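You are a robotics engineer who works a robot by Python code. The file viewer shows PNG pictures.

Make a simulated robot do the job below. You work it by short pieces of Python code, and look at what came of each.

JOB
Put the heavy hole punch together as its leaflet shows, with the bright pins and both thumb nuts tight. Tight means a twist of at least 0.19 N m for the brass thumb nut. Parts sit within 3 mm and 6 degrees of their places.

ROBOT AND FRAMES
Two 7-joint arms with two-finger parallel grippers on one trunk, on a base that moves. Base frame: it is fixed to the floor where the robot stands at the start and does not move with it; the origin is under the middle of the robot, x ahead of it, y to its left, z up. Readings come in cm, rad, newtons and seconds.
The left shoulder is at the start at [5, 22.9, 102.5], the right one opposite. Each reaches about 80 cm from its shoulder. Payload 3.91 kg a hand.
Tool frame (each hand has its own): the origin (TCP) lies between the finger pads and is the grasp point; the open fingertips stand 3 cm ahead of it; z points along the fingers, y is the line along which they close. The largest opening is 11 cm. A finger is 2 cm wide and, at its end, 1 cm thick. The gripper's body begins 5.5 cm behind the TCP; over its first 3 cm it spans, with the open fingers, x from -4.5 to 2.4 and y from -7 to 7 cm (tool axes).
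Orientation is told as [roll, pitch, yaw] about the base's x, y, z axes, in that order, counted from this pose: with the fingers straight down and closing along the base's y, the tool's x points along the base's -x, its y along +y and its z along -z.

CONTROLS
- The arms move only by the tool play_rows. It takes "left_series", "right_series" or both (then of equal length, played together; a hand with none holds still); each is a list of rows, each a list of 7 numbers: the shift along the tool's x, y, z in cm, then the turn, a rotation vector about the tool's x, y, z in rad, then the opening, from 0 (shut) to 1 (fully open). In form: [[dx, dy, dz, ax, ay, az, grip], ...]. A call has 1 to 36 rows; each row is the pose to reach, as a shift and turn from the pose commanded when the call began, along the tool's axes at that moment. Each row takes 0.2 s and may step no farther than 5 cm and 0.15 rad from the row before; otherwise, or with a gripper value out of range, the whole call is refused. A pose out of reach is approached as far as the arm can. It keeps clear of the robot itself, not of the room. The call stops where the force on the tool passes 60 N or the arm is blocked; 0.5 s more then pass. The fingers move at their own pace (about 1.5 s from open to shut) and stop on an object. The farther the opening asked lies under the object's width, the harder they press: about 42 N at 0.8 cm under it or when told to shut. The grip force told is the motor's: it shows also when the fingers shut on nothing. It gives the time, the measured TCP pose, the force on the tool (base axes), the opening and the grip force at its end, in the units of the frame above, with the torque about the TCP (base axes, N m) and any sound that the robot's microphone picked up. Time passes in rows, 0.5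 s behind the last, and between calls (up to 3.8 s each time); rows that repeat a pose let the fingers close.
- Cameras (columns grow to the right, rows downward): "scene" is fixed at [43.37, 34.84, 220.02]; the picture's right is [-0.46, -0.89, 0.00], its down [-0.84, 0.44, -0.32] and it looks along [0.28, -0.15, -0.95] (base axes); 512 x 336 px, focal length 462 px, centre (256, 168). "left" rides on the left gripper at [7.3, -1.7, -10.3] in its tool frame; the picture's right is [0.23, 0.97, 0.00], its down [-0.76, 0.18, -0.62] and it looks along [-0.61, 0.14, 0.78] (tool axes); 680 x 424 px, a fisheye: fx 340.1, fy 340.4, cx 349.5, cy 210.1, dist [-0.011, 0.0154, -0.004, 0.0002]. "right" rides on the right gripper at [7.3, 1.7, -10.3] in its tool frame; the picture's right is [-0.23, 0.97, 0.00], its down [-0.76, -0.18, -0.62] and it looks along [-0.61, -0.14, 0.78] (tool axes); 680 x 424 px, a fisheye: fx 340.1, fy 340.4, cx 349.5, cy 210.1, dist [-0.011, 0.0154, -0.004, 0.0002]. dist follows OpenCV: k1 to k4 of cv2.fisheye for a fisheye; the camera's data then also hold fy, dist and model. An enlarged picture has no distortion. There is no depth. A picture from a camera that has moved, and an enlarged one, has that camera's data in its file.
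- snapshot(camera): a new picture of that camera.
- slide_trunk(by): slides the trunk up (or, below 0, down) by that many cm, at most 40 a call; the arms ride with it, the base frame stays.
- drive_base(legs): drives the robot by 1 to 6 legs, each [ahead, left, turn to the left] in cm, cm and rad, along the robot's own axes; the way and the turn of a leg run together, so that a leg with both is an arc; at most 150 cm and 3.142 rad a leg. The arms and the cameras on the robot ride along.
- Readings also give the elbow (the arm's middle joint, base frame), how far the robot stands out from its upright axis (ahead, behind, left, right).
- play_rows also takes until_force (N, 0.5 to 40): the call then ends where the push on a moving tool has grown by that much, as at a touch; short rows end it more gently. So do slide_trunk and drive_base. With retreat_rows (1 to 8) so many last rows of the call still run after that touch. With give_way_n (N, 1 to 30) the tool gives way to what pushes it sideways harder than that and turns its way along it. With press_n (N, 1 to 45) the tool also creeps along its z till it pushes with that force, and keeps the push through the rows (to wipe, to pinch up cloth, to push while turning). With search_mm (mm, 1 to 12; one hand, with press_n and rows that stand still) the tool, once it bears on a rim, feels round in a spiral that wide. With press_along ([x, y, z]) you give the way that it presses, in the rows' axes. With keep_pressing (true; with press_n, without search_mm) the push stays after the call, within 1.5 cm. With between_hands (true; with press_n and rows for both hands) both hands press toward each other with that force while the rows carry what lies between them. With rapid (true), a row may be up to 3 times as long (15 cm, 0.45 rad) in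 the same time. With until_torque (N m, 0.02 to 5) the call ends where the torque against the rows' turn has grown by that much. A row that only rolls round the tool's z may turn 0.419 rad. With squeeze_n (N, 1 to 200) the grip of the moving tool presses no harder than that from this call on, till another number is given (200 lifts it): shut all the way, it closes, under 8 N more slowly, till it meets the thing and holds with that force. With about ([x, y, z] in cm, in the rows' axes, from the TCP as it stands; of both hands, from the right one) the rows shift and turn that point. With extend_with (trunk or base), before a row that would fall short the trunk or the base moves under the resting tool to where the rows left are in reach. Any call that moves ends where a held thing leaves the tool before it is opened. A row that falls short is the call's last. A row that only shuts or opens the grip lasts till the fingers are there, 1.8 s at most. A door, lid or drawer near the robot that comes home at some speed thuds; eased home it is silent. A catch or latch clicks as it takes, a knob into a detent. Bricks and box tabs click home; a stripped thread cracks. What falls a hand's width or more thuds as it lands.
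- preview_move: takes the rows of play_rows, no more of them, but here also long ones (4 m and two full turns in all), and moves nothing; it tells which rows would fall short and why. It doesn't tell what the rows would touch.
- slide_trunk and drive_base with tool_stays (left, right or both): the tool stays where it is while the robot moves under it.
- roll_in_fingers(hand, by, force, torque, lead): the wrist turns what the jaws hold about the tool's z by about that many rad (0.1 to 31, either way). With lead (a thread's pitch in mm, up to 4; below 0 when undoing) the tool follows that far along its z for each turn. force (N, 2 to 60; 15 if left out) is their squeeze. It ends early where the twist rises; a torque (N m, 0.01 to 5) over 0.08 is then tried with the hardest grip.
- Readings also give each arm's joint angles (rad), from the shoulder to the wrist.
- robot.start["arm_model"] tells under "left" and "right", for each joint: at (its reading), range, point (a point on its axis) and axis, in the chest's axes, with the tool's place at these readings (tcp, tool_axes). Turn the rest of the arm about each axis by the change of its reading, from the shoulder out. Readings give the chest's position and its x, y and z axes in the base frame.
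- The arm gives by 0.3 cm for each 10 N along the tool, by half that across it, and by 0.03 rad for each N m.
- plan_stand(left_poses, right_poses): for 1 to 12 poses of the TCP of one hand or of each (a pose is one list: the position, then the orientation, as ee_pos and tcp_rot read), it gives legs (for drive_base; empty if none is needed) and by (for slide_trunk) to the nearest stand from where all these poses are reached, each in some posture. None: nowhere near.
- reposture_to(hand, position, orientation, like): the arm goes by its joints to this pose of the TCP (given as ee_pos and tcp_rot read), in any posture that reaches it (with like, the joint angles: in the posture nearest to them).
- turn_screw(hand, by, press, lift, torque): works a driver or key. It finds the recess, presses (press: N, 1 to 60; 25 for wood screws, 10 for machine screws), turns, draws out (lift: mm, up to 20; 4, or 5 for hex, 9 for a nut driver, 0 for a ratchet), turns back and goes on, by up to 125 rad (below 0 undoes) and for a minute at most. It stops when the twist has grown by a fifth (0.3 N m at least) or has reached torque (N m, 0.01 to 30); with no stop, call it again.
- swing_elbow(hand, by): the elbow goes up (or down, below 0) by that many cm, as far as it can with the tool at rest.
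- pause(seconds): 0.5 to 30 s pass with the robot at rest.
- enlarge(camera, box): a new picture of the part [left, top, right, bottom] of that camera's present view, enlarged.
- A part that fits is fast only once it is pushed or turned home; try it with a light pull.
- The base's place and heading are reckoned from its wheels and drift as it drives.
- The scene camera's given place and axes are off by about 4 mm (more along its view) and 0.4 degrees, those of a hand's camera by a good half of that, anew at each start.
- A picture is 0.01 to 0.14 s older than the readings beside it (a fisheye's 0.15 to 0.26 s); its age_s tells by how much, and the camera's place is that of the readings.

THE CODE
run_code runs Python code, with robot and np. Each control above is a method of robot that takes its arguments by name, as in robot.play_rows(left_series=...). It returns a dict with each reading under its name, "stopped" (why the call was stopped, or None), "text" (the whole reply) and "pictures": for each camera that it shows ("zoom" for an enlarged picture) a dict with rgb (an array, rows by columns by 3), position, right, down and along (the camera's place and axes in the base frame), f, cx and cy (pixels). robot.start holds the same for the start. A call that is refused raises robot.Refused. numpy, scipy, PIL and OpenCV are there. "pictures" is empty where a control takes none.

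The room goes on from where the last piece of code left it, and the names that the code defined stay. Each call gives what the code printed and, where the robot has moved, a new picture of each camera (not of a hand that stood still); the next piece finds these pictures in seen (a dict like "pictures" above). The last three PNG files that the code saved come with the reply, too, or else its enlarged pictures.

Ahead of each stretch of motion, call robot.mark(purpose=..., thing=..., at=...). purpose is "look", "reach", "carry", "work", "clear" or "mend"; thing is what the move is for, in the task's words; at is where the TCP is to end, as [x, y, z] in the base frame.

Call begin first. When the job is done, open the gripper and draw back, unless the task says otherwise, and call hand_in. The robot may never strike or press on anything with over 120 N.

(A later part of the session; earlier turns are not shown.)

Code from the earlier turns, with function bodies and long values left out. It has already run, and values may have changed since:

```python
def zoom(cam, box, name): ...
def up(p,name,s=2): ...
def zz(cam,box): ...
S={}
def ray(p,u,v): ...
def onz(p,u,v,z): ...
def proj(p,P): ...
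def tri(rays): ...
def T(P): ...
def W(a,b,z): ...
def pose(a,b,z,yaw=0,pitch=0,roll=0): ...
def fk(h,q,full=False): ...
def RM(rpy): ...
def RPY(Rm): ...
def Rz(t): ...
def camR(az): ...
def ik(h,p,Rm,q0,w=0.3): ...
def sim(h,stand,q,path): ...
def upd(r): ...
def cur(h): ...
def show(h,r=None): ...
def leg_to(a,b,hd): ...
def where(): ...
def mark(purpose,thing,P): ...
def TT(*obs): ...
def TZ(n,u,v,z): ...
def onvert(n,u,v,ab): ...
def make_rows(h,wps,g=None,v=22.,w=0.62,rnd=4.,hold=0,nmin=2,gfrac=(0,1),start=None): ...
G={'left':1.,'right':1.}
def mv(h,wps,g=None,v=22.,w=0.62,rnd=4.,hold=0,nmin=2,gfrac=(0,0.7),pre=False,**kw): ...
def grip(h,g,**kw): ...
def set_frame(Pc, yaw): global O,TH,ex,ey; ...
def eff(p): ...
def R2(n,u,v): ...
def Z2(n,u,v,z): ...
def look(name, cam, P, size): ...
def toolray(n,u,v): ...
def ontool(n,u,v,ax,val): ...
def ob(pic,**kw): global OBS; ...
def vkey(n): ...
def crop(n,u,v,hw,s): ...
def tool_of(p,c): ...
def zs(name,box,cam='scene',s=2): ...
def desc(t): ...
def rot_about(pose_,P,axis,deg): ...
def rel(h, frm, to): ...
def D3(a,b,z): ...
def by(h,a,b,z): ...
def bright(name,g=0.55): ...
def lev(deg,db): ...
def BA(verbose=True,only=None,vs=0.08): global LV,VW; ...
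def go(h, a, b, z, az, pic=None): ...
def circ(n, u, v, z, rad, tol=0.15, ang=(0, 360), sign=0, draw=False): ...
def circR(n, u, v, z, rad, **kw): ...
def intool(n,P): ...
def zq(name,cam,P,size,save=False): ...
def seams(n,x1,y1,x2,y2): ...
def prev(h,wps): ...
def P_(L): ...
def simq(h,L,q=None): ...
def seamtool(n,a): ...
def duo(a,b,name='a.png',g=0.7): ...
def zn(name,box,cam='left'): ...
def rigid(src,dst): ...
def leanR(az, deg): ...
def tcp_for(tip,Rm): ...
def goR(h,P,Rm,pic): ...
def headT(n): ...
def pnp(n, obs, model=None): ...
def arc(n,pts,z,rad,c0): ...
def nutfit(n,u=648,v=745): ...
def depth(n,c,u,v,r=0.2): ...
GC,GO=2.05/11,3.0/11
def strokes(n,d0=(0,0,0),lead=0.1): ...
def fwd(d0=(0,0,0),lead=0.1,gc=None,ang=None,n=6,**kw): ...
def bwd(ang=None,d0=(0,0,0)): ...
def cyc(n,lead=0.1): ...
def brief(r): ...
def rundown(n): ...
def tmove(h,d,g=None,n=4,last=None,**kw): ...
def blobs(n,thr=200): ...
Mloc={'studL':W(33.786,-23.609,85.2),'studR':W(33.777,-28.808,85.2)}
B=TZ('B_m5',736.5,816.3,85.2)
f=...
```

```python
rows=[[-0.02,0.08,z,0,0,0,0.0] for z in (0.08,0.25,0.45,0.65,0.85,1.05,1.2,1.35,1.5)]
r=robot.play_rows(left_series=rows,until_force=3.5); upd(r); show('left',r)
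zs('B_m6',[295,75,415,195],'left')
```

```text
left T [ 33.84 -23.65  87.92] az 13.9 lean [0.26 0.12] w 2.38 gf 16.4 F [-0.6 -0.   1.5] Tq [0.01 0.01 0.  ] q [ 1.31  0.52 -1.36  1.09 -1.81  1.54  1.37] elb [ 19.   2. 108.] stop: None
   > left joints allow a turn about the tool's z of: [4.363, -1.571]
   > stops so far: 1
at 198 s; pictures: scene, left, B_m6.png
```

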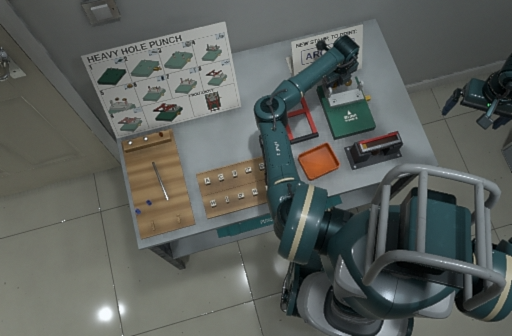

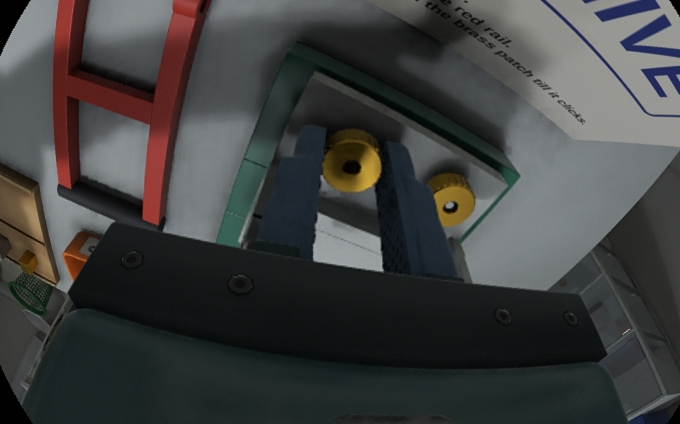

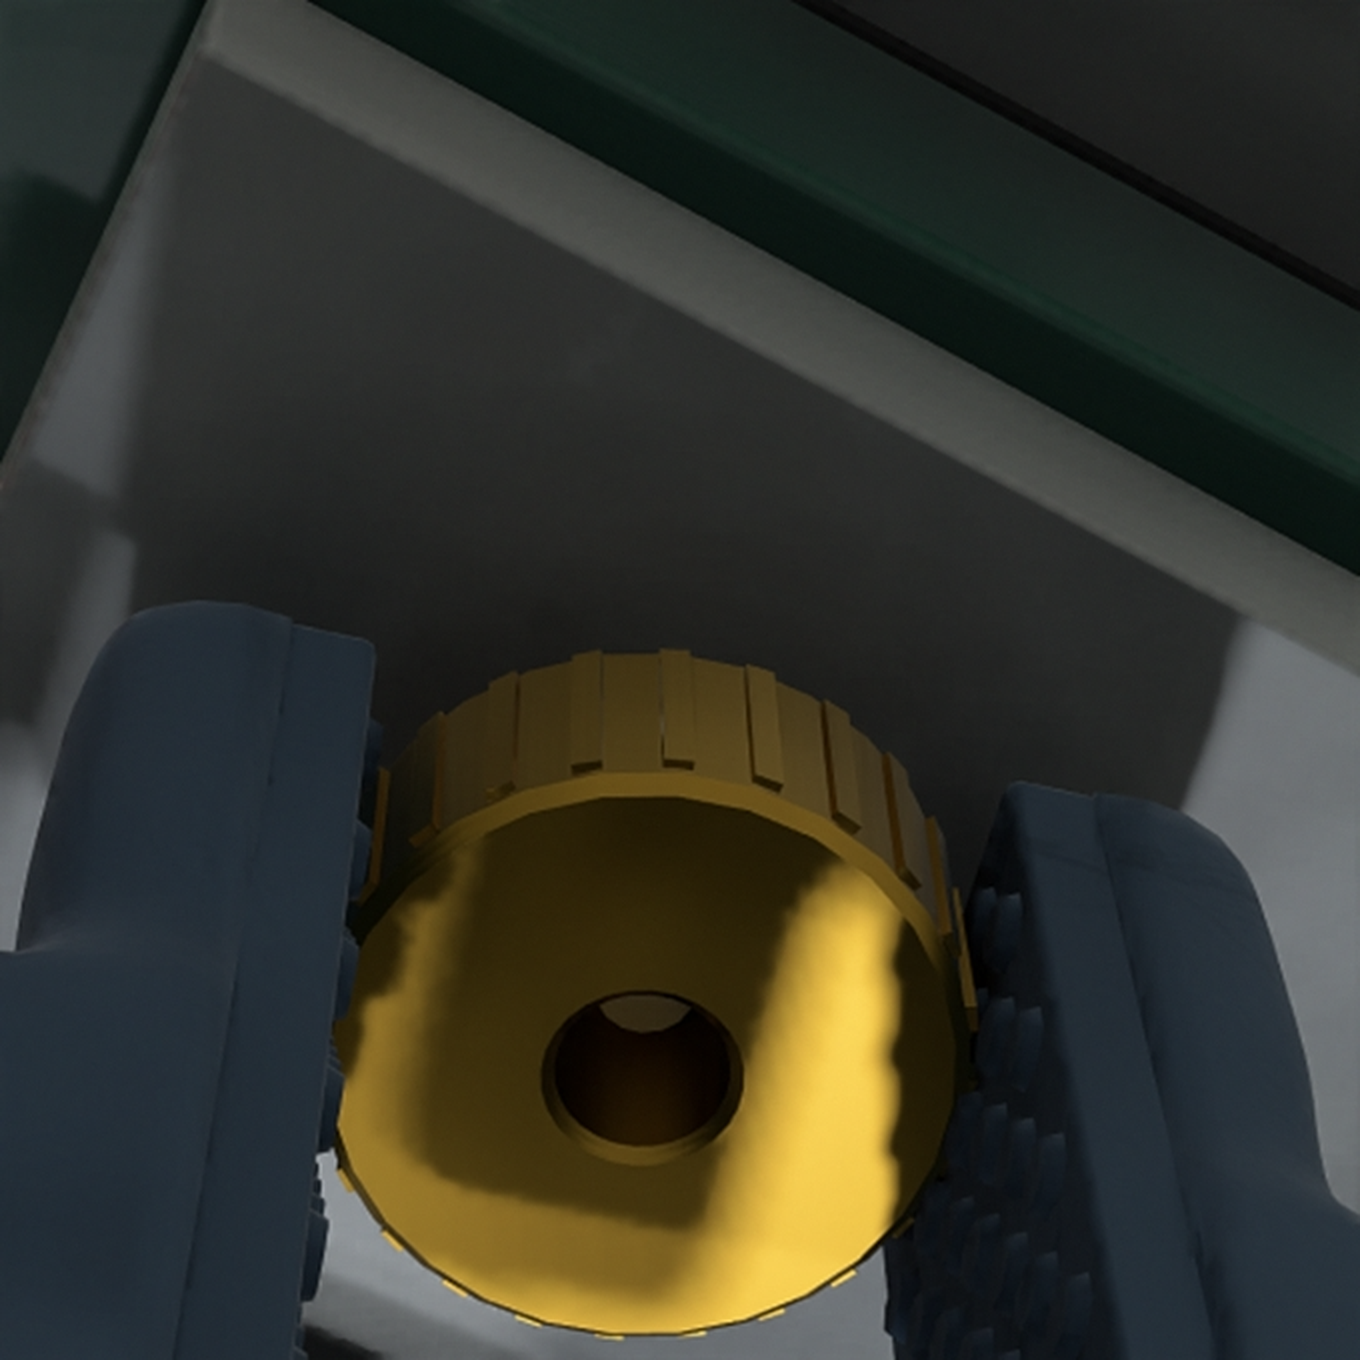

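```python
mark('work','second thumb nut',W(33.8,-23.7,87.5))
STK=2.14
rows=[[0,0,0,0,0,a,0.0] for a in np.linspace(0,STK,9)[1:]]
r=robot.play_rows(left_series=rows,press_n=4,until_torque=0.12); upd(r); show('left',r)
zn('B_m7',[295,75,415,195],'left')
if not r['stopped'] and np.linalg.norm(r['left_ft_force'])<8:
    r=cyc(2)
zs('B_m8',[295,75,415,195],'left')
```

```text
left T [ 33.76 -23.62  87.85] az -108.6 lean [0.16 0.13] w 2.35 gf 15.3 F [3.3 1.3 3.6] Tq [-0.05 -0.02  0.02] q [ 1.36  0.52 -1.46  1.08 -1.74  1.49 -0.76] elb [ 19.   2. 109.] stop: None
   > left joints allow a turn about the tool's z of: [2.094, -3.84]
   > stops so far: 1
left T [ 33.7  -23.65  87.49] az -108.6 lean [0.27 0.09] w 2.41 gf 15.4 F [3.9 1.8 0.3] Tq [ 0.   -0.01  0.  ] q [ 1.35  0.52 -1.45  1.09 -1.75  1.49 -0.76] elb [ 20.   3. 109.] stop: None
   > left joints allow a turn about the tool's z of: [2.094, -3.84]
   > stops so far: 1
at 209 s; pictures: scene, left, B_m8.png
```

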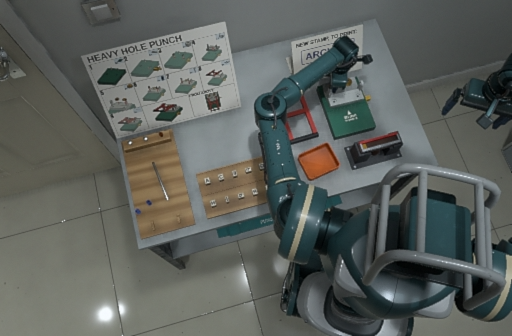

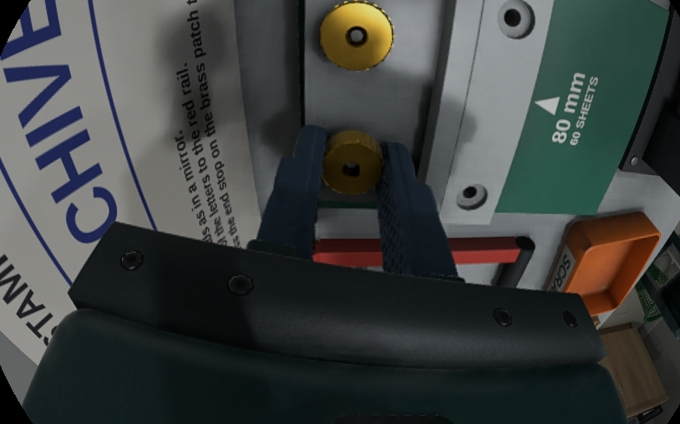

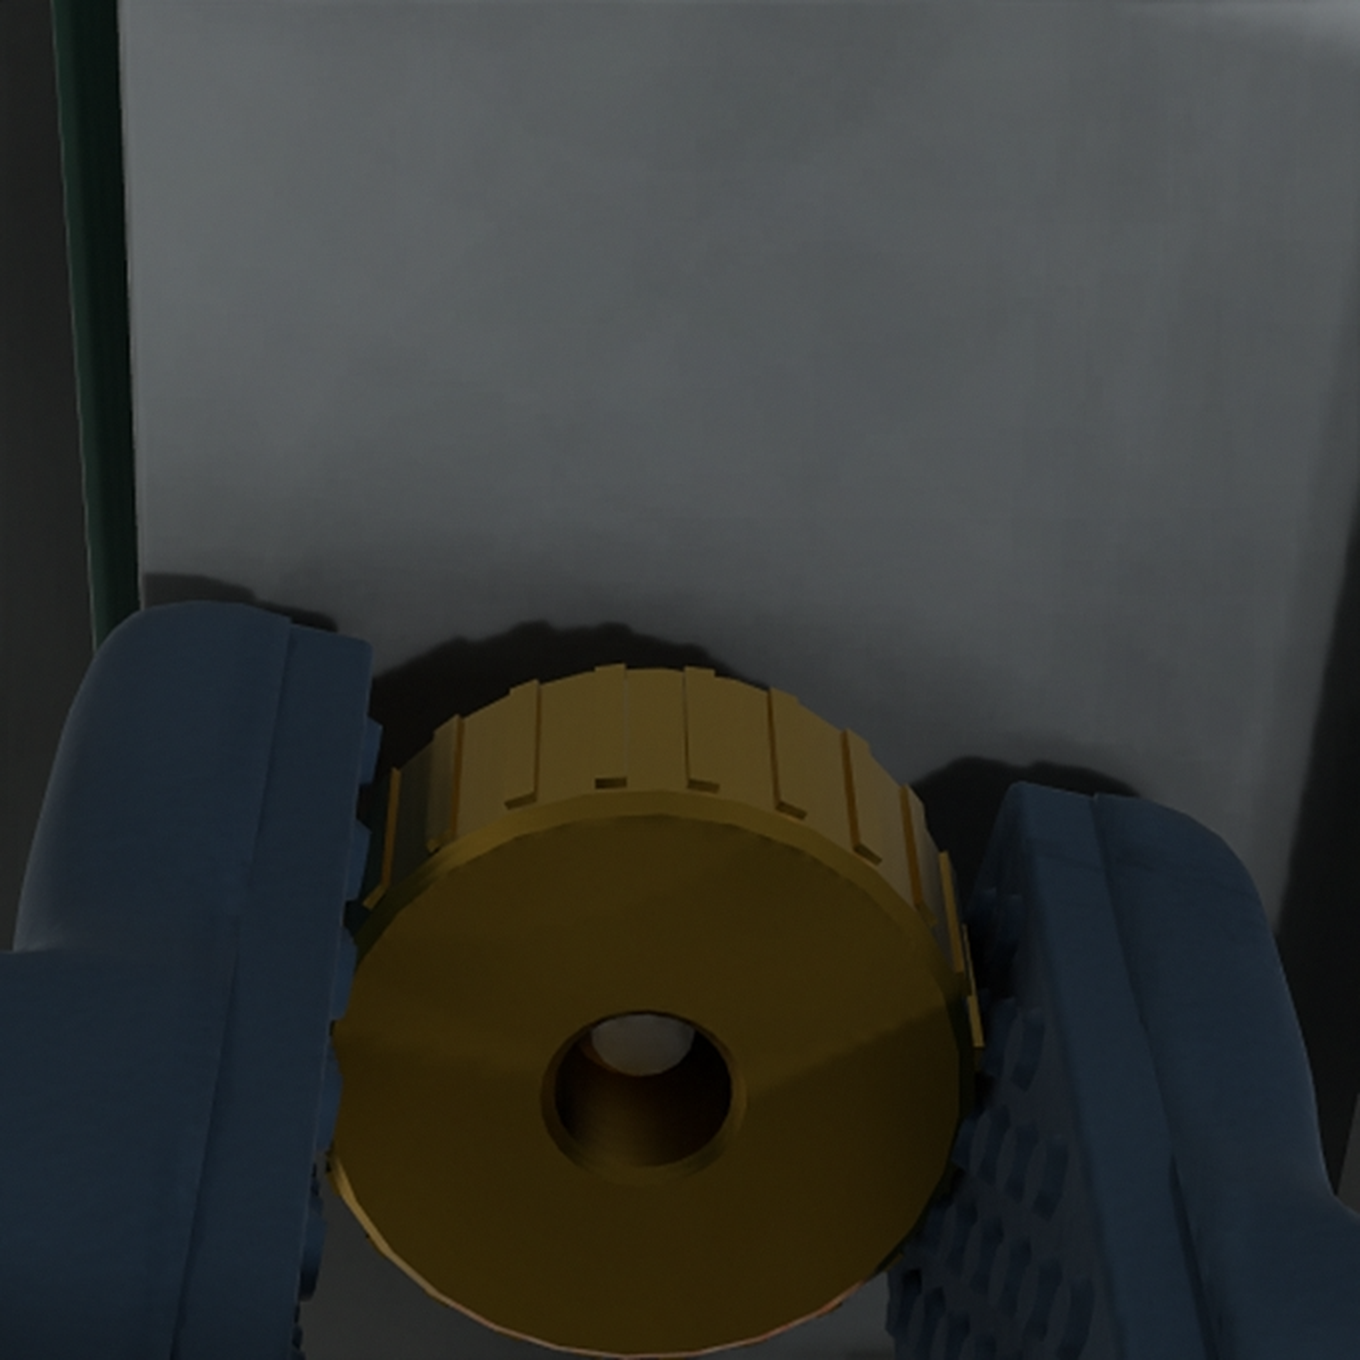

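```python
c,_=nutfit('B_m8',644,1097); print(c,depth('B_m8',c,643,1076))
p,Rm=cur('left'); d=Rm.T@D3(0.05,0.03,0.08)
def cyc(n,lead=0.1,d=(0,0,0)):
    rows=[];z=d[2];dz=lead*STK/(2*np.pi);x,y=d[:2]
    for i in range(n):
        rows.append([x,y,z,0,0,0,GO] if i else [0,0,0,0,0,0,GO])
        for s in np.linspace(0,1,7)[1:]: rows.append([x,y,z,0,0,-STK*s,GO])
        rows.append([x,y,z,0,0,-STK,GC])
        for s in np.linspace(0,1,7)[1:]: rows.append([x,y,z+dz*s,0,0,-STK*(1-s),GC])
        z+=dz
    r=robot.play_rows(left_series=rows); G['left']=GC; upd(r); print(brief(r)); return r
ok=True
for i in range(4):
    r=cyc(2,d=d if i==0 else (0,0,0))
    if r['stopped'] or abs(r['left_wrist_torque'][2])>0.08 or np.linalg.norm(r['left_ft_force'])>9: ok=False;break
if ok: r=rundown(4)
show('left',r)
zs('B_m9',[295,75,415,195],'left')
```

```text
[-0.044  0.021  1.727] 0.5049783714959504
(217.1, [33.7, -23.67, 87.48], [0.9, 1.3, 0.8], [0.03, 0.0, 0.03], 2.32, None)
(225.4, [33.83, -23.76, 87.44], [2.4, 1.3, 2.0], [0.03, -0.05, 0.0], 2.41, None)
(233.4, [33.82, -23.77, 87.34], [0.5, -1.6, 0.3], [-0.01, -0.02, 0.02], 2.37, None)
(241.4, [33.82, -23.75, 87.33], [0.2, -0.4, 0.6], [-0.02, -0.02, 0.01], 2.36, None)
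0 (246.3, [33.7, -23.76, 87.25], [-0.3, -0.4, 1.2], [0.0, -0.02, -0.01], 2.35, None)
1 (250.5, [33.77, -23.73, 87.38], [0.3, -0.8, -0.2], [-0.03, -0.07, -0.1], 2.31, 'stopped in row 5 (left hand): the torque grew by the amount asked; the commanded pose is now the measured one')
left T [ 33.77 -23.73  87.38] az -45.9 lean [0.04 0.12] w 2.31 gf 15.8 F [ 0.5 -0.7 -0.2] Tq [-0.01 -0.08 -0.1 ] q [ 1.32  0.52 -1.4   1.08 -1.78  1.51  0.32] elb [ 19.   2. 109.] stop: stopped in row 5 (left hand): the torque grew by the amount asked; the commanded pose is now the measured one
   > left joints allow a turn about the tool's z of: [3.316, -2.618]
   > stops so far: 1
   > stopped in row 5 (left hand): the torque grew by the amount asked; the commanded pose is now the measured one
at 251 s; pictures: scene, left, B_m9.png
```

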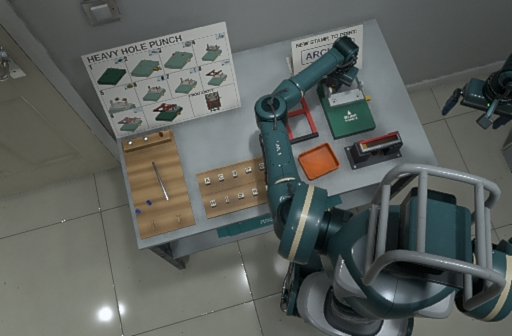

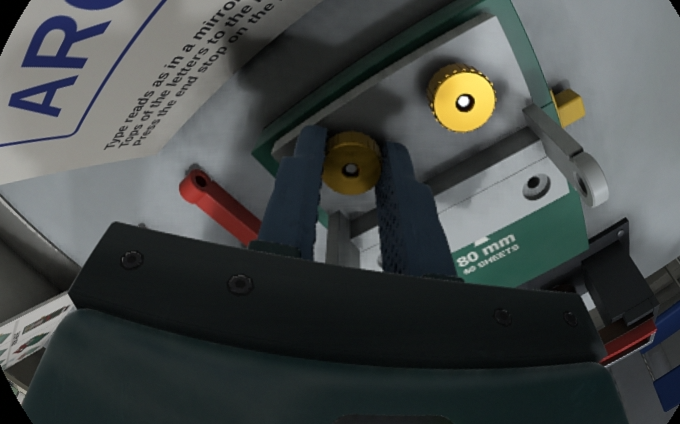

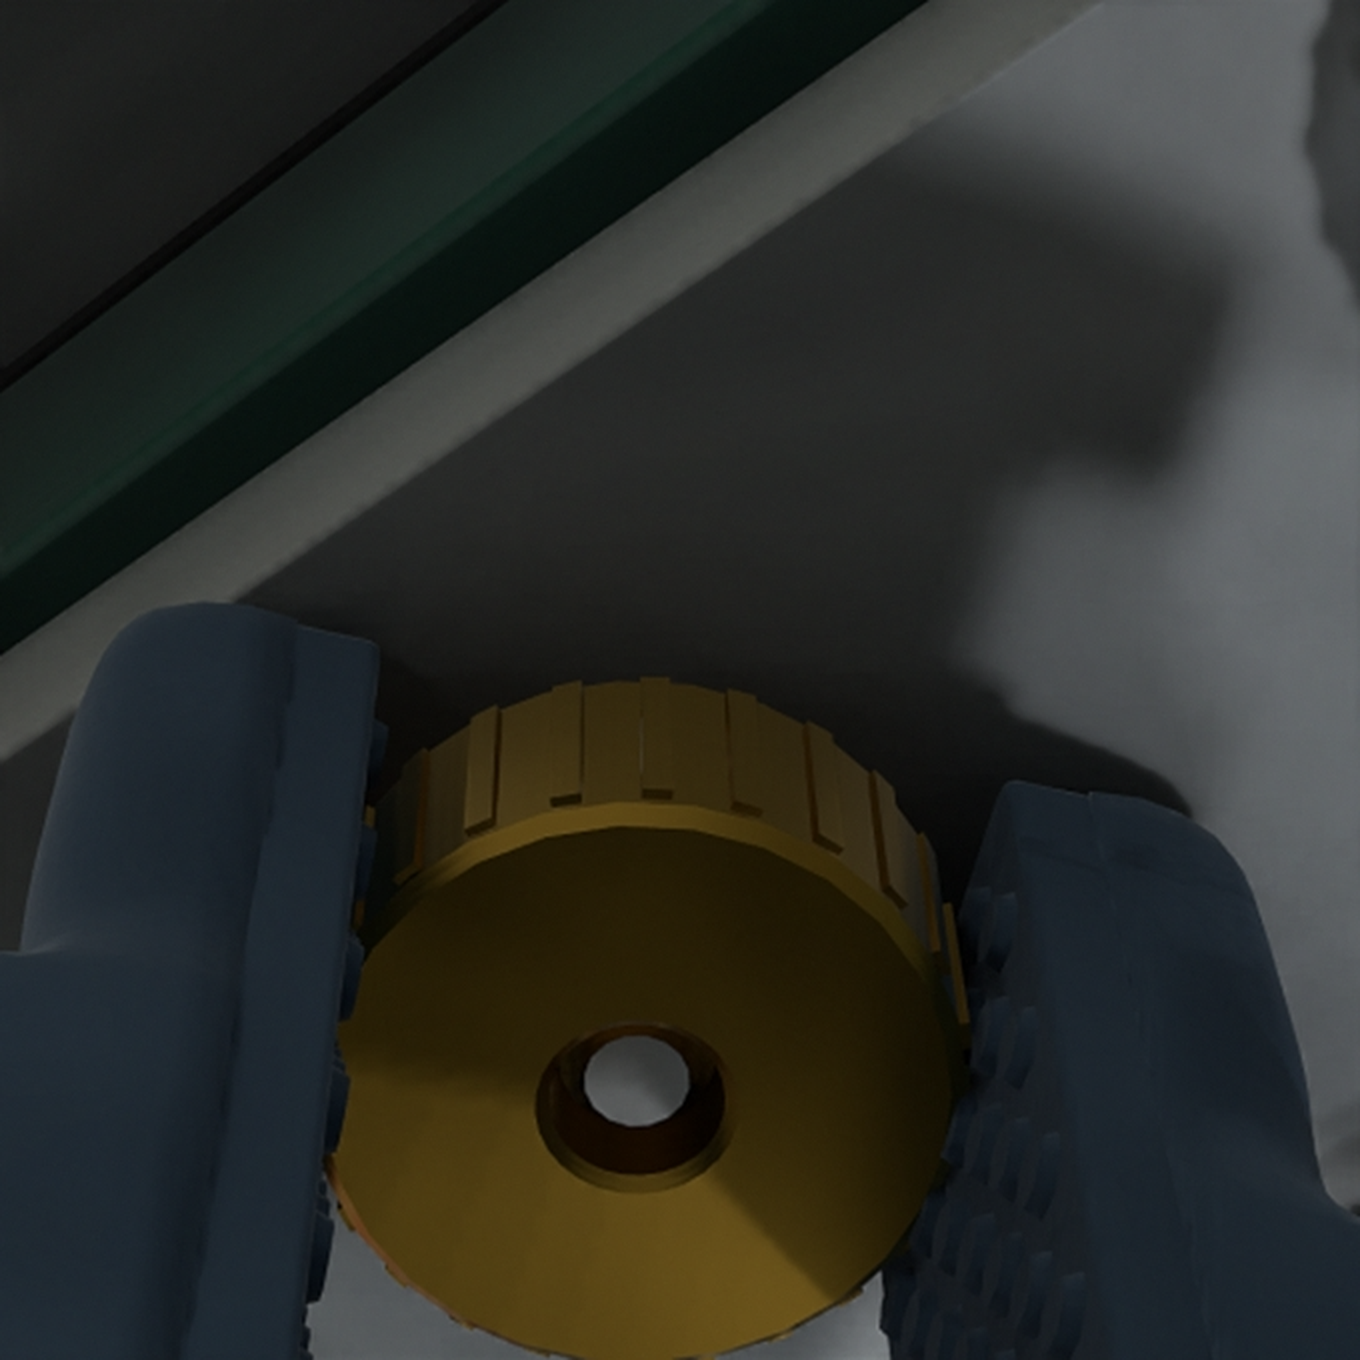

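```python
rows=[[0,0,0,0,0,0,0.0]]+[[0,0,0,0,0,a,0.0] for a in np.arange(1,25)*0.025]
r=robot.play_rows(left_series=rows,squeeze_n=35,until_torque=0.31); G['left']=0.0; upd(r); show('left',r)
rows=[[0,0,0,0,0,a,0.0] for a in (0.014,0.028)]
r=robot.play_rows(left_series=rows); upd(r); show('left',r); print(r['text'][-300:])
zs('B_m10',[295,75,415,195],'left')
```

```text
left T [ 33.75 -23.7   87.38] az -56.4 lean [-0.13 -0.02] w 2.31 gf 32.1 F [-0.4  0.4  0.2] Tq [ 0.02 -0.04 -0.1 ] q [ 1.32  0.52 -1.4   1.08 -1.78  1.51  0.14] elb [ 19.   2. 109.] stop: stopped in row 10 (left hand): the torque grew by the amount asked; the commanded pose is now the measured one
   > left joints allow a turn about the tool's z of: [3.142, -2.793]
   > stops so far: 1
   > stopped in row 10 (left hand): the torque grew by the amount asked; the commanded pose is now the measured one
left T [ 33.75 -23.7   87.38] az -57.5 lean [-0.21  0.  ] w 2.31 gf 32.5 F [-0.7  0.   1.8] Tq [ 0.08 -0.04  0.25] q [ 1.32  0.52 -1.41  1.08 -1.78  1.51  0.12] elb [ 19.   2. 109.] stop: None
   > left joints allow a turn about the tool's z of: [2.967, -2.967]
   > stops so far: 1
 about the tool's z of: [2.967, -2.967]
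trunk travel left (down, up): [-37.2, 13.1]
robot x, y, heading: [39.78, 4.15, -0.809]
stands out: [68.5, 29.5, 43.1, 42.0]
chest position: [39.57, 3.85, 115.17]
chest axes: [[0.69, -0.7238, 0.0001], [0.7238, 0.69, 0.0001], [-0.0001, 0.0, 1.0]]
stops so far: 1
at 256 s; pictures: scene, left, B_m10.png
```

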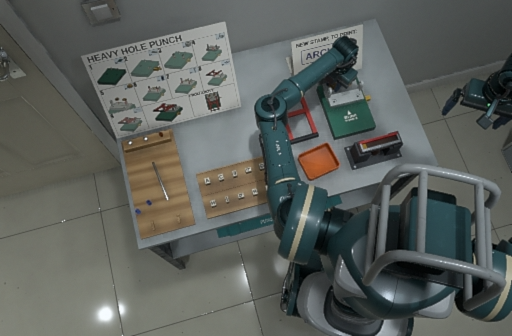

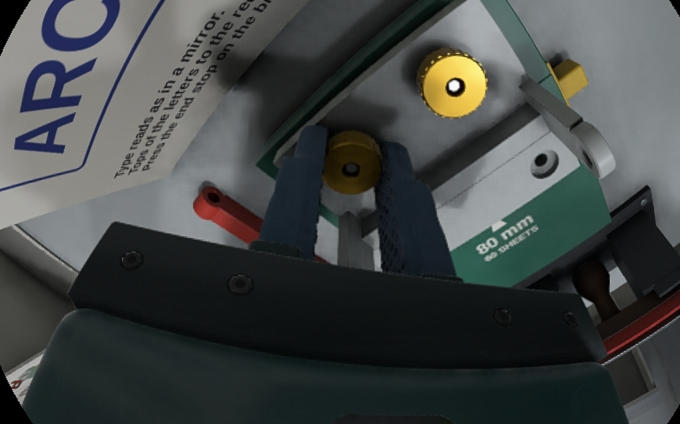

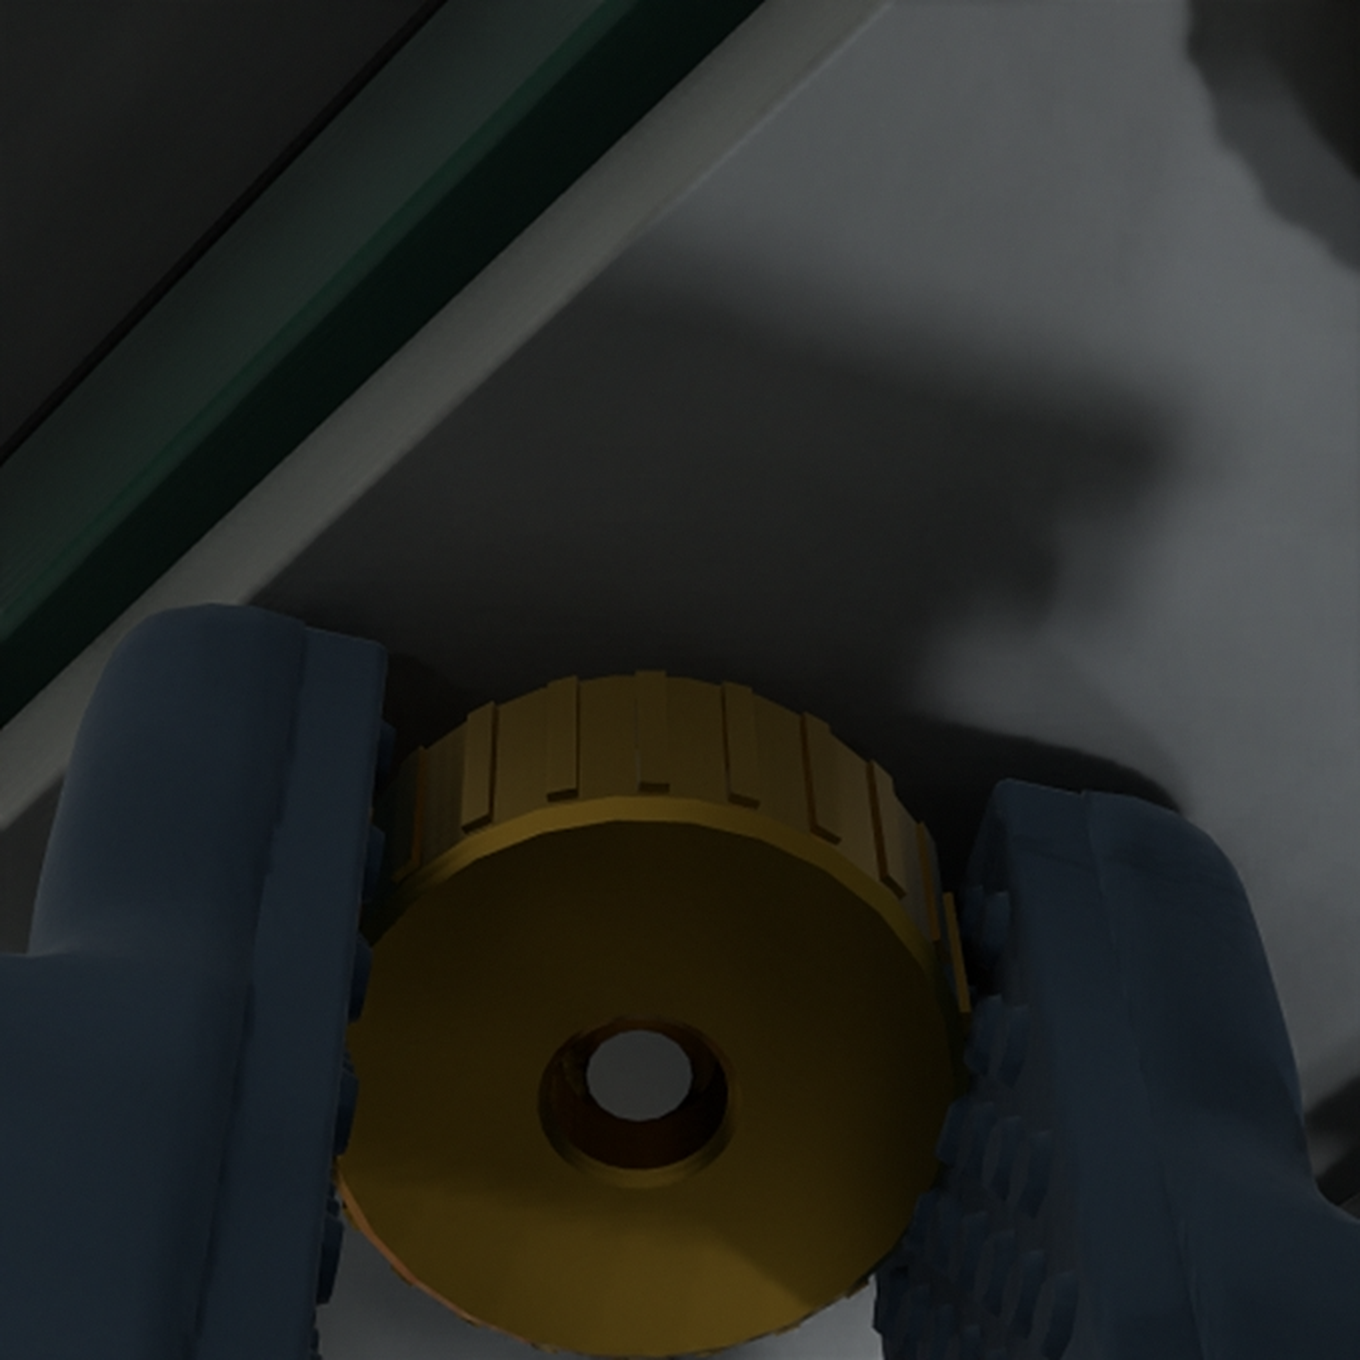

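```python
r=robot.play_rows(left_series=[[0,0,0,0,0,0.02,0.0]]); upd(r); show('left',r)
for az in (-30,0):
    L=[(33.75,-23.7,96,-58),(18,10,93.5,-20),(12.25,42.6,91,az),(12.25,42.6,84.5,az),(12.25,42.6,90,az),(18,10,94,az),(28.2,-30.3,96,0),(28.2,-30.3,89,0),(28.2,-30.3,96,0),(18,10,93.5,az),(10.5,46.4,91,az),(10.5,46.4,84.5,az),(10.5,46.4,90,az),(18,10,94,az),(28.2,-22.3,96,0)]
    print(az); simq('left',L)
```

```text
left T [ 33.75 -23.71  87.38] az -58.4 lean [-0.15 -0.09] w 2.31 gf 32.5 F [0.2 1.1 2.7] Tq [0.02 0.03 0.33] q [ 1.33  0.52 -1.41  1.08 -1.78  1.5   0.1 ] elb [ 19.   2. 109.] stop: None
   > left joints allow a turn about the tool's z of: [2.967, -2.967]
   > stops so far: 1
-30
(33.75, -23.7, 96, -58) [ 1.46  0.54 -1.37  1.13 -1.72  1.66  0.13] err 0.00 elbow [ 20.   3. 113.] d 53.7
(18, 10, 93.5, -20) [ 1.25  1.82 -1.4   2.26 -1.6   1.41  0.67] err 0.00 elbow [  1.  34. 117.] d 29.6
(12.25, 42.6, 91, -30) [ 1.34  2.36 -1.73  1.66 -1.43  1.24 -0.68] err 0.00 elbow [-15.  36. 120.] d 44.0
(12.25, 42.6, 84.5, -30) [ 1.42  2.29 -1.94  1.61 -1.48  1.09 -0.68] err 0.00 elbow [-14.  37. 117.] d 45.2
(12.25, 42.6, 90, -30) [ 1.35  2.35 -1.76  1.66 -1.44  1.21 -0.68] err 0.00 elbow [-15.  36. 119.] d 44.2
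(18, 10, 94, -30) [ 1.3   1.82 -1.42  2.26 -1.59  1.44  0.5 ] err 0.00 elbow [  1.  34. 117.] d 29.6
(28.2, -30.3, 96, 0) [ 1.48  0.39 -1.41  1.15 -1.7   1.65  1.32] err 0.00 elbow [ 19.  -2. 113.] d 53.3
(28.2, -30.3, 89, 0) [ 1.38  0.38 -1.46  1.12 -1.75  1.53  1.31] err 0.00 elbow [ 18.  -2. 110.] d 53.8
(28.2, -30.3, 96, 0) [ 1.48  0.39 -1.41  1.15 -1.7   1.65  1.32] err 0.00 elbow [ 19.  -2. 113.] d 53.3
(18, 10, 93.5, -30) [ 1.32  1.82 -1.46  2.26 -1.61  1.43  0.5 ] err 0.00 elbow [  1.  34. 117.] d 29.6
(10.5, 46.4, 91, -30) [ 1.41  2.39 -1.75  1.55 -1.44  1.28 -0.82] err 0.00 elbow [-17.  36. 118.] d 46.4
(10.5, 46.4, 84.5, -30) [ 1.51  2.33 -1.96  1.49 -1.49  1.15 -0.82] err 0.00 elbow [-15.  36. 116.] d 47.6
(10.5, 46.4, 90, -30) [ 1.42  2.38 -1.78  1.54 -1.45  1.26 -0.82] err 0.00 elbow [-16.  36. 118.] d 46.5
(18, 10, 94, -30) [ 1.36  1.82 -1.48  2.26 -1.6   1.45  0.5 ] err 0.00 elbow [  1.  34. 117.] d 29.6
(28.2, -22.3, 96, 0) [ 1.48  0.66 -1.44  1.45 -1.65  1.64  1.35] err 0.00 elbow [ 20.   7. 113.] d 48.3
0
(33.75, -23.7, 96, -58) [ 1.46  0.54 -1.37  1.13 -1.72  1.66  0.13] err 0.00 elbow [ 20.   3. 113.] d 53.7
(18, 10, 93.5, -20) [ 1.25  1.82 -1.4   2.26 -1.6   1.41  0.67] err 0.00 elbow [  1.  34. 117.] d 29.6
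(12.25, 42.6, 91, 0) [ 1.33  2.36 -1.73  1.66 -1.42  1.23 -0.16] err 0.00 elbow [-15.  36. 120.] d 44.0
(12.25, 42.6, 84.5, 0) [ 1.41  2.29 -1.94  1.61 -1.47  1.08 -0.15] err 0.00 elbow [-14.  37. 118.] d 45.2
(12.25, 42.6, 90, 0) [ 1.34  2.35 -1.76  1.66 -1.43  1.21 -0.16] err 0.00 elbow [-15.  36. 119.] d 44.2
(18, 10, 94, 0) [ 1.29  1.82 -1.41  2.26 -1.59  1.43  1.02] err 0.00 elbow [  1.  34. 117.] d 29.6
(28.2, -30.3, 96, 0) [ 1.48  0.39 -1.41  1.15 -1.7   1.65  1.32] err 0.00 elbow [ 19.  -2. 113.] d 53.3
(28.2, -30.3, 89, 0) [ 1.37  0.38 -1.45  1.12 -1.75  1.53  1.31] err 0.00 elbow [ 18.  -2. 110.] d 53.8
(28.2, -30.3, 96, 0) [ 1.48  0.39 -1.41  1.15 -1.7   1.65  1.32] err 0.00 elbow [ 19.  -2. 113.] d 53.3
(18, 10, 93.5, 0) [ 1.3   1.82 -1.45  2.26 -1.61  1.43  1.02] err 0.00 elbow [  1.  34. 117.] d 29.6
(10.5, 46.4, 91, 0) [ 1.4   2.39 -1.75  1.55 -1.44  1.28 -0.3 ] err 0.00 elbow [-16.  36. 118.] d 46.4
(10.5, 46.4, 84.5, 0) [ 1.5   2.33 -1.96  1.49 -1.48  1.14 -0.3 ] err 0.00 elbow [-15.  36. 116.] d 47.6
(10.5, 46.4, 90, 0) [ 1.42  2.38 -1.78  1.54 -1.44  1.26 -0.3 ] err 0.00 elbow [-16.  36. 118.] d 46.5
(18, 10, 94, 0) [ 1.35  1.82 -1.47  2.26 -1.6   1.45  1.02] err 0.00 elbow [  1.  34. 117.] d 29.6
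(28.2, -22.3, 96, 0) [ 1.48  0.66 -1.44  1.45 -1.65  1.64  1.35] err 0.00 elbow [ 20.   7. 113.] d 48.3
at 257 s; pictures: scene
```

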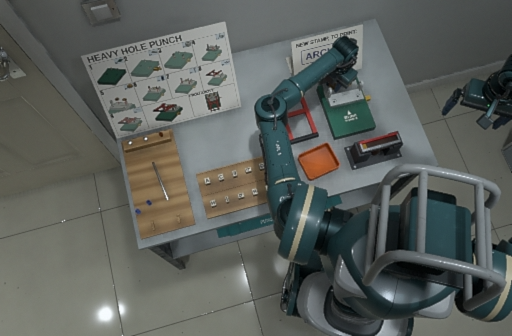

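```python
mark('clear','second thumb nut',W(33.75,-23.7,96))
grip('left',3.2)
wps=P_([(33.75,-23.7,97,-58),(18,10,93.5,-30),(12.25,42.6,92,-20),(12.25,42.6,88.3,-20)])
if prev('left',wps):
    mark('reach','first spring',W(12.25,42.6,84.6))
    mv('left',wps,g=3.0,rnd=3.0,gfrac=(0.3,0.7),hold=1)
    zs('B_s1',[295,75,415,195],'left')
    zq('B_s1r','right',W(30,-27,86),8,save=True)
```

```text
left T [ 33.69 -23.75  87.16] az -59.0 lean [-0.18 -0.04] w 3.19 gf 0.1 F [-0.  -0.7 -0.5] Tq [-0.04  0.02  0.01] q [ 1.32  0.52 -1.41  1.08 -1.78  1.5   0.09] elb [ 19.   2. 109.] stop: None
   > left joints allow a turn about the tool's z of: [2.967, -2.967]
   > stops so far: 1
every row is in reach
left T [12.57 42.62 88.41] az -20.4 lean [ 0.25 -0.15] w 2.9 gf 0.2 F [ 0.3  0.4 -0.1] Tq [0.03 0.01 0.04] q [ 1.34  2.33 -1.81  1.64 -1.42  1.15 -0.52] elb [-14.  36. 119.] stop: None
   > left joints allow a turn about the tool's z of: [2.443, -5.061]
   > stops so far: 1
at 262 s; pictures: scene, left, B_s1.png, B_s1r.png
```

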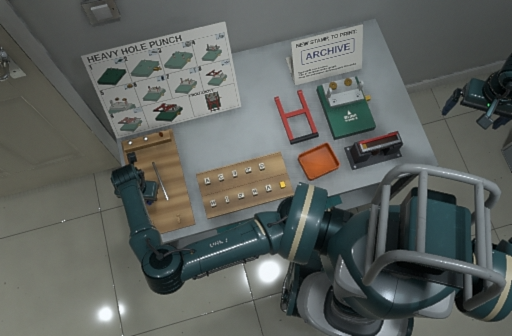

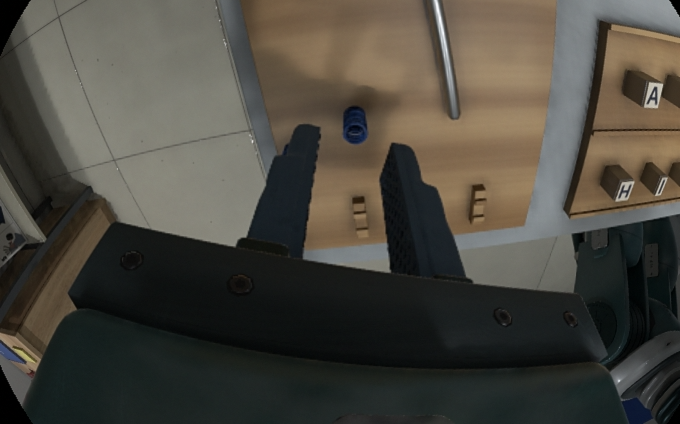

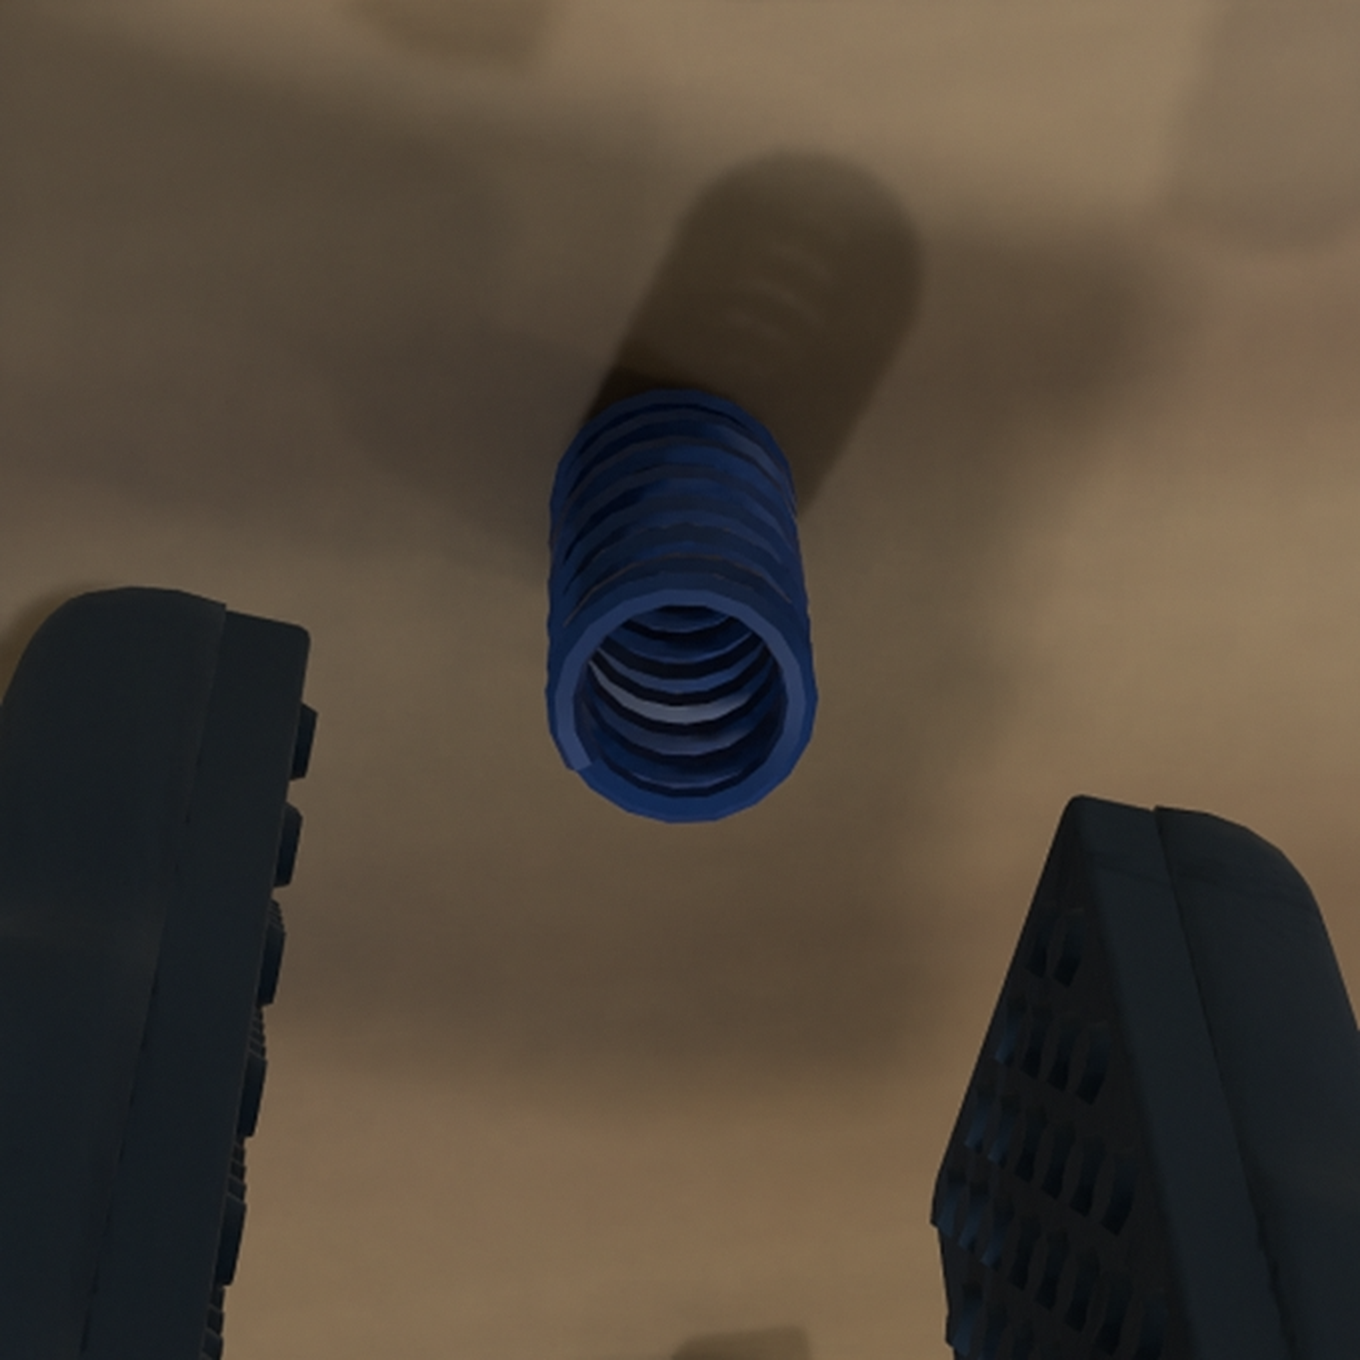

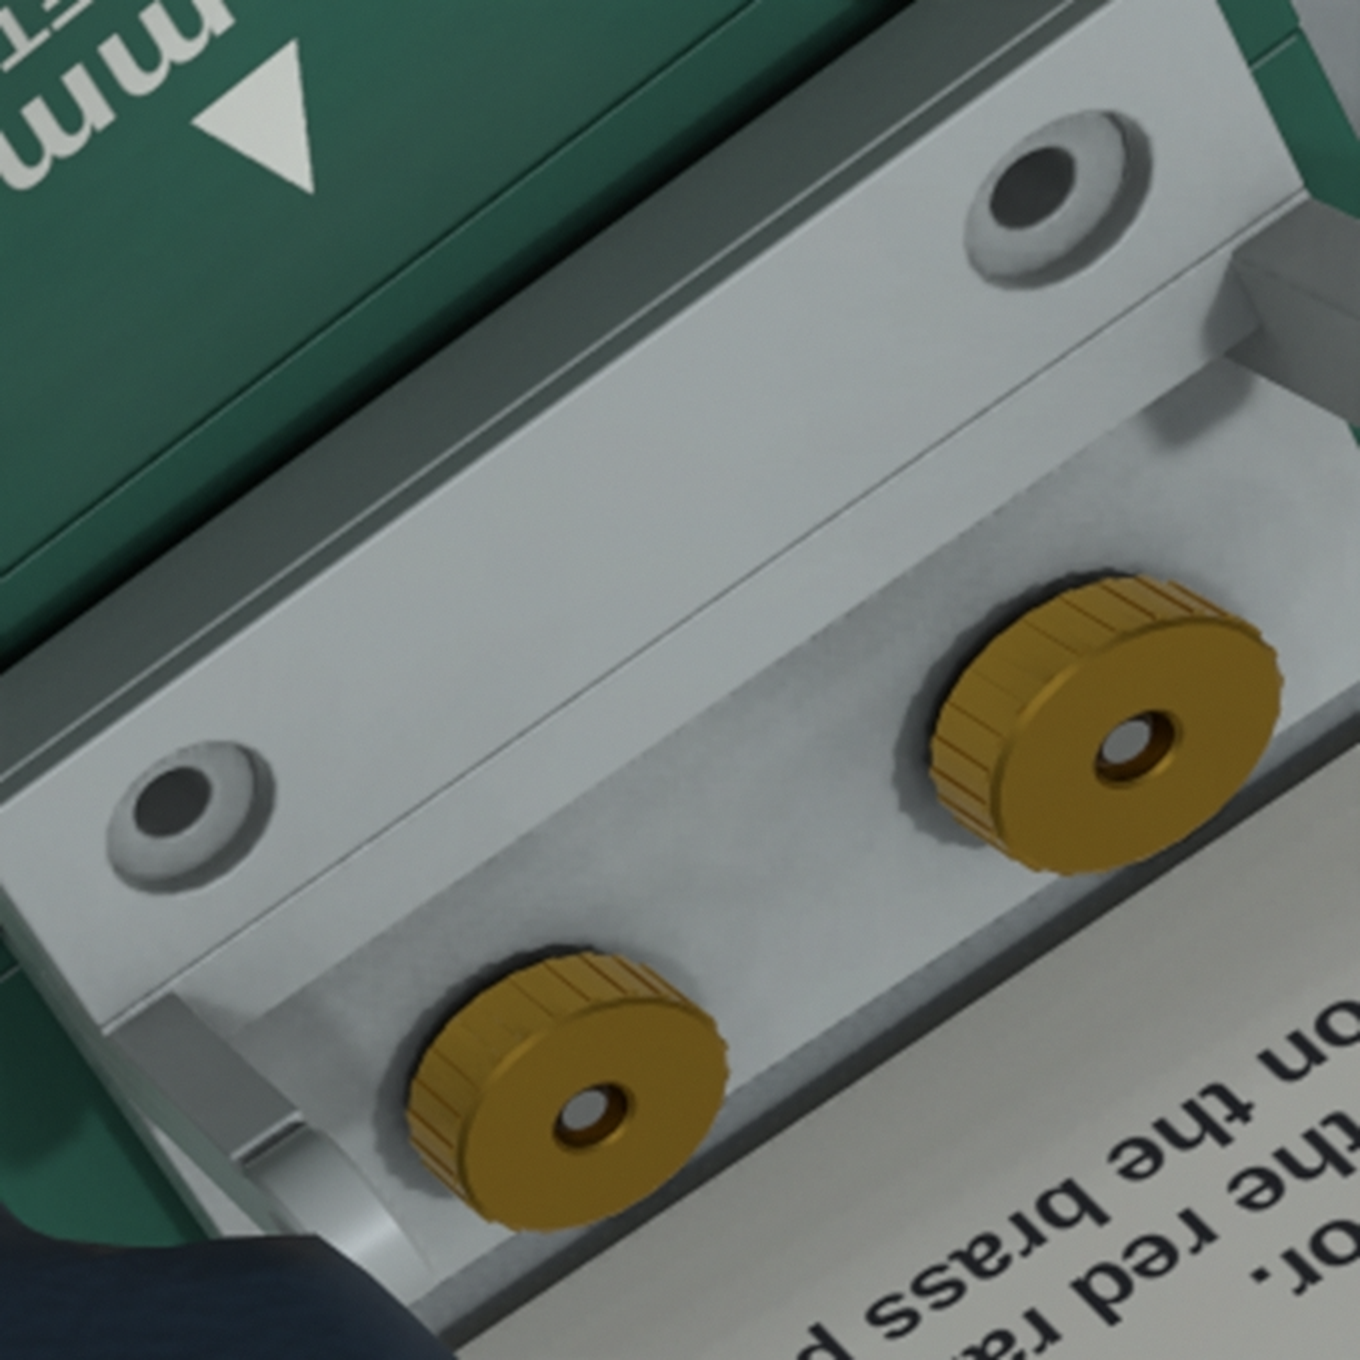

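```python
n='B_s1'
print(T(S[n]['tool'][0]))
for zb in (80.5,80.6,80.7):
    e=W(*TZ(n,675,390,zb)); print('bottom edge',T(e),intool(n,e))
for z in (82.6,82.8,83.0,83.2):
    c=W(*TZ(n,682,700,z)); print(z,T(c),intool(n,c),np.linalg.norm(TZ(n,546,695,z)-TZ(n,818,700,z)))
print(TT(('B_s1',682,702),('B_m1w',195,520)))
print(TT(('B_s1',682,702),('B_m1s',489*2,388*2)))
print(TZ('B_m1s',197*2,383*2,83.0))
```

```text
[12.542 42.744 88.502]
bottom edge [12.829 42.481 80.5  ] [0.314 0.126 8.004]
bottom edge [12.867 42.478 80.6  ] [0.351 0.116 7.905]
bottom edge [12.905 42.475 80.7  ] [0.389 0.106 7.805]
82.6 [12.124 42.558 82.6  ] [-0.363  0.304  5.901] 1.2995760281943933
82.8 [12.219 42.551 82.8  ] [-0.269  0.278  5.701] 1.283108033861394
83.0 [12.314 42.543 83.   ] [-0.176  0.253  5.502] 1.2666400395283879
83.2 [12.409 42.535 83.2  ] [-0.083  0.227  5.302] 1.2501720451954046
(array([12.372, 42.542, 83.201]), array([0.03, 0.03]))
(array([12.346, 42.546, 83.178]), array([0.04, 0.04]))
[10.452 46.563 83.   ]
at 262 s; pictures: none, as the robot has not moved
```

```python
tmove('left',(-0.22,0.24,3.95),g=2.4,n=5)
zs('B_s2',[295,85,415,205],'left')
```

```text
left T [12.22 42.5  84.37] az -20.5 lean [ 0.38 -0.14] w 2.32 gf 0.0 F [ 0.2 -0.4  1.2] Tq [-0.01 -0.   -0.04] q [ 1.4   2.29 -1.94  1.61 -1.46  1.06 -0.51] elb [-14.  36. 118.] stop: None
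   > left joints allow a turn about the tool's z of: [2.443, -5.061]
   > stops so far: 1
at 264 s; pictures: scene, left, B_s2.png
```

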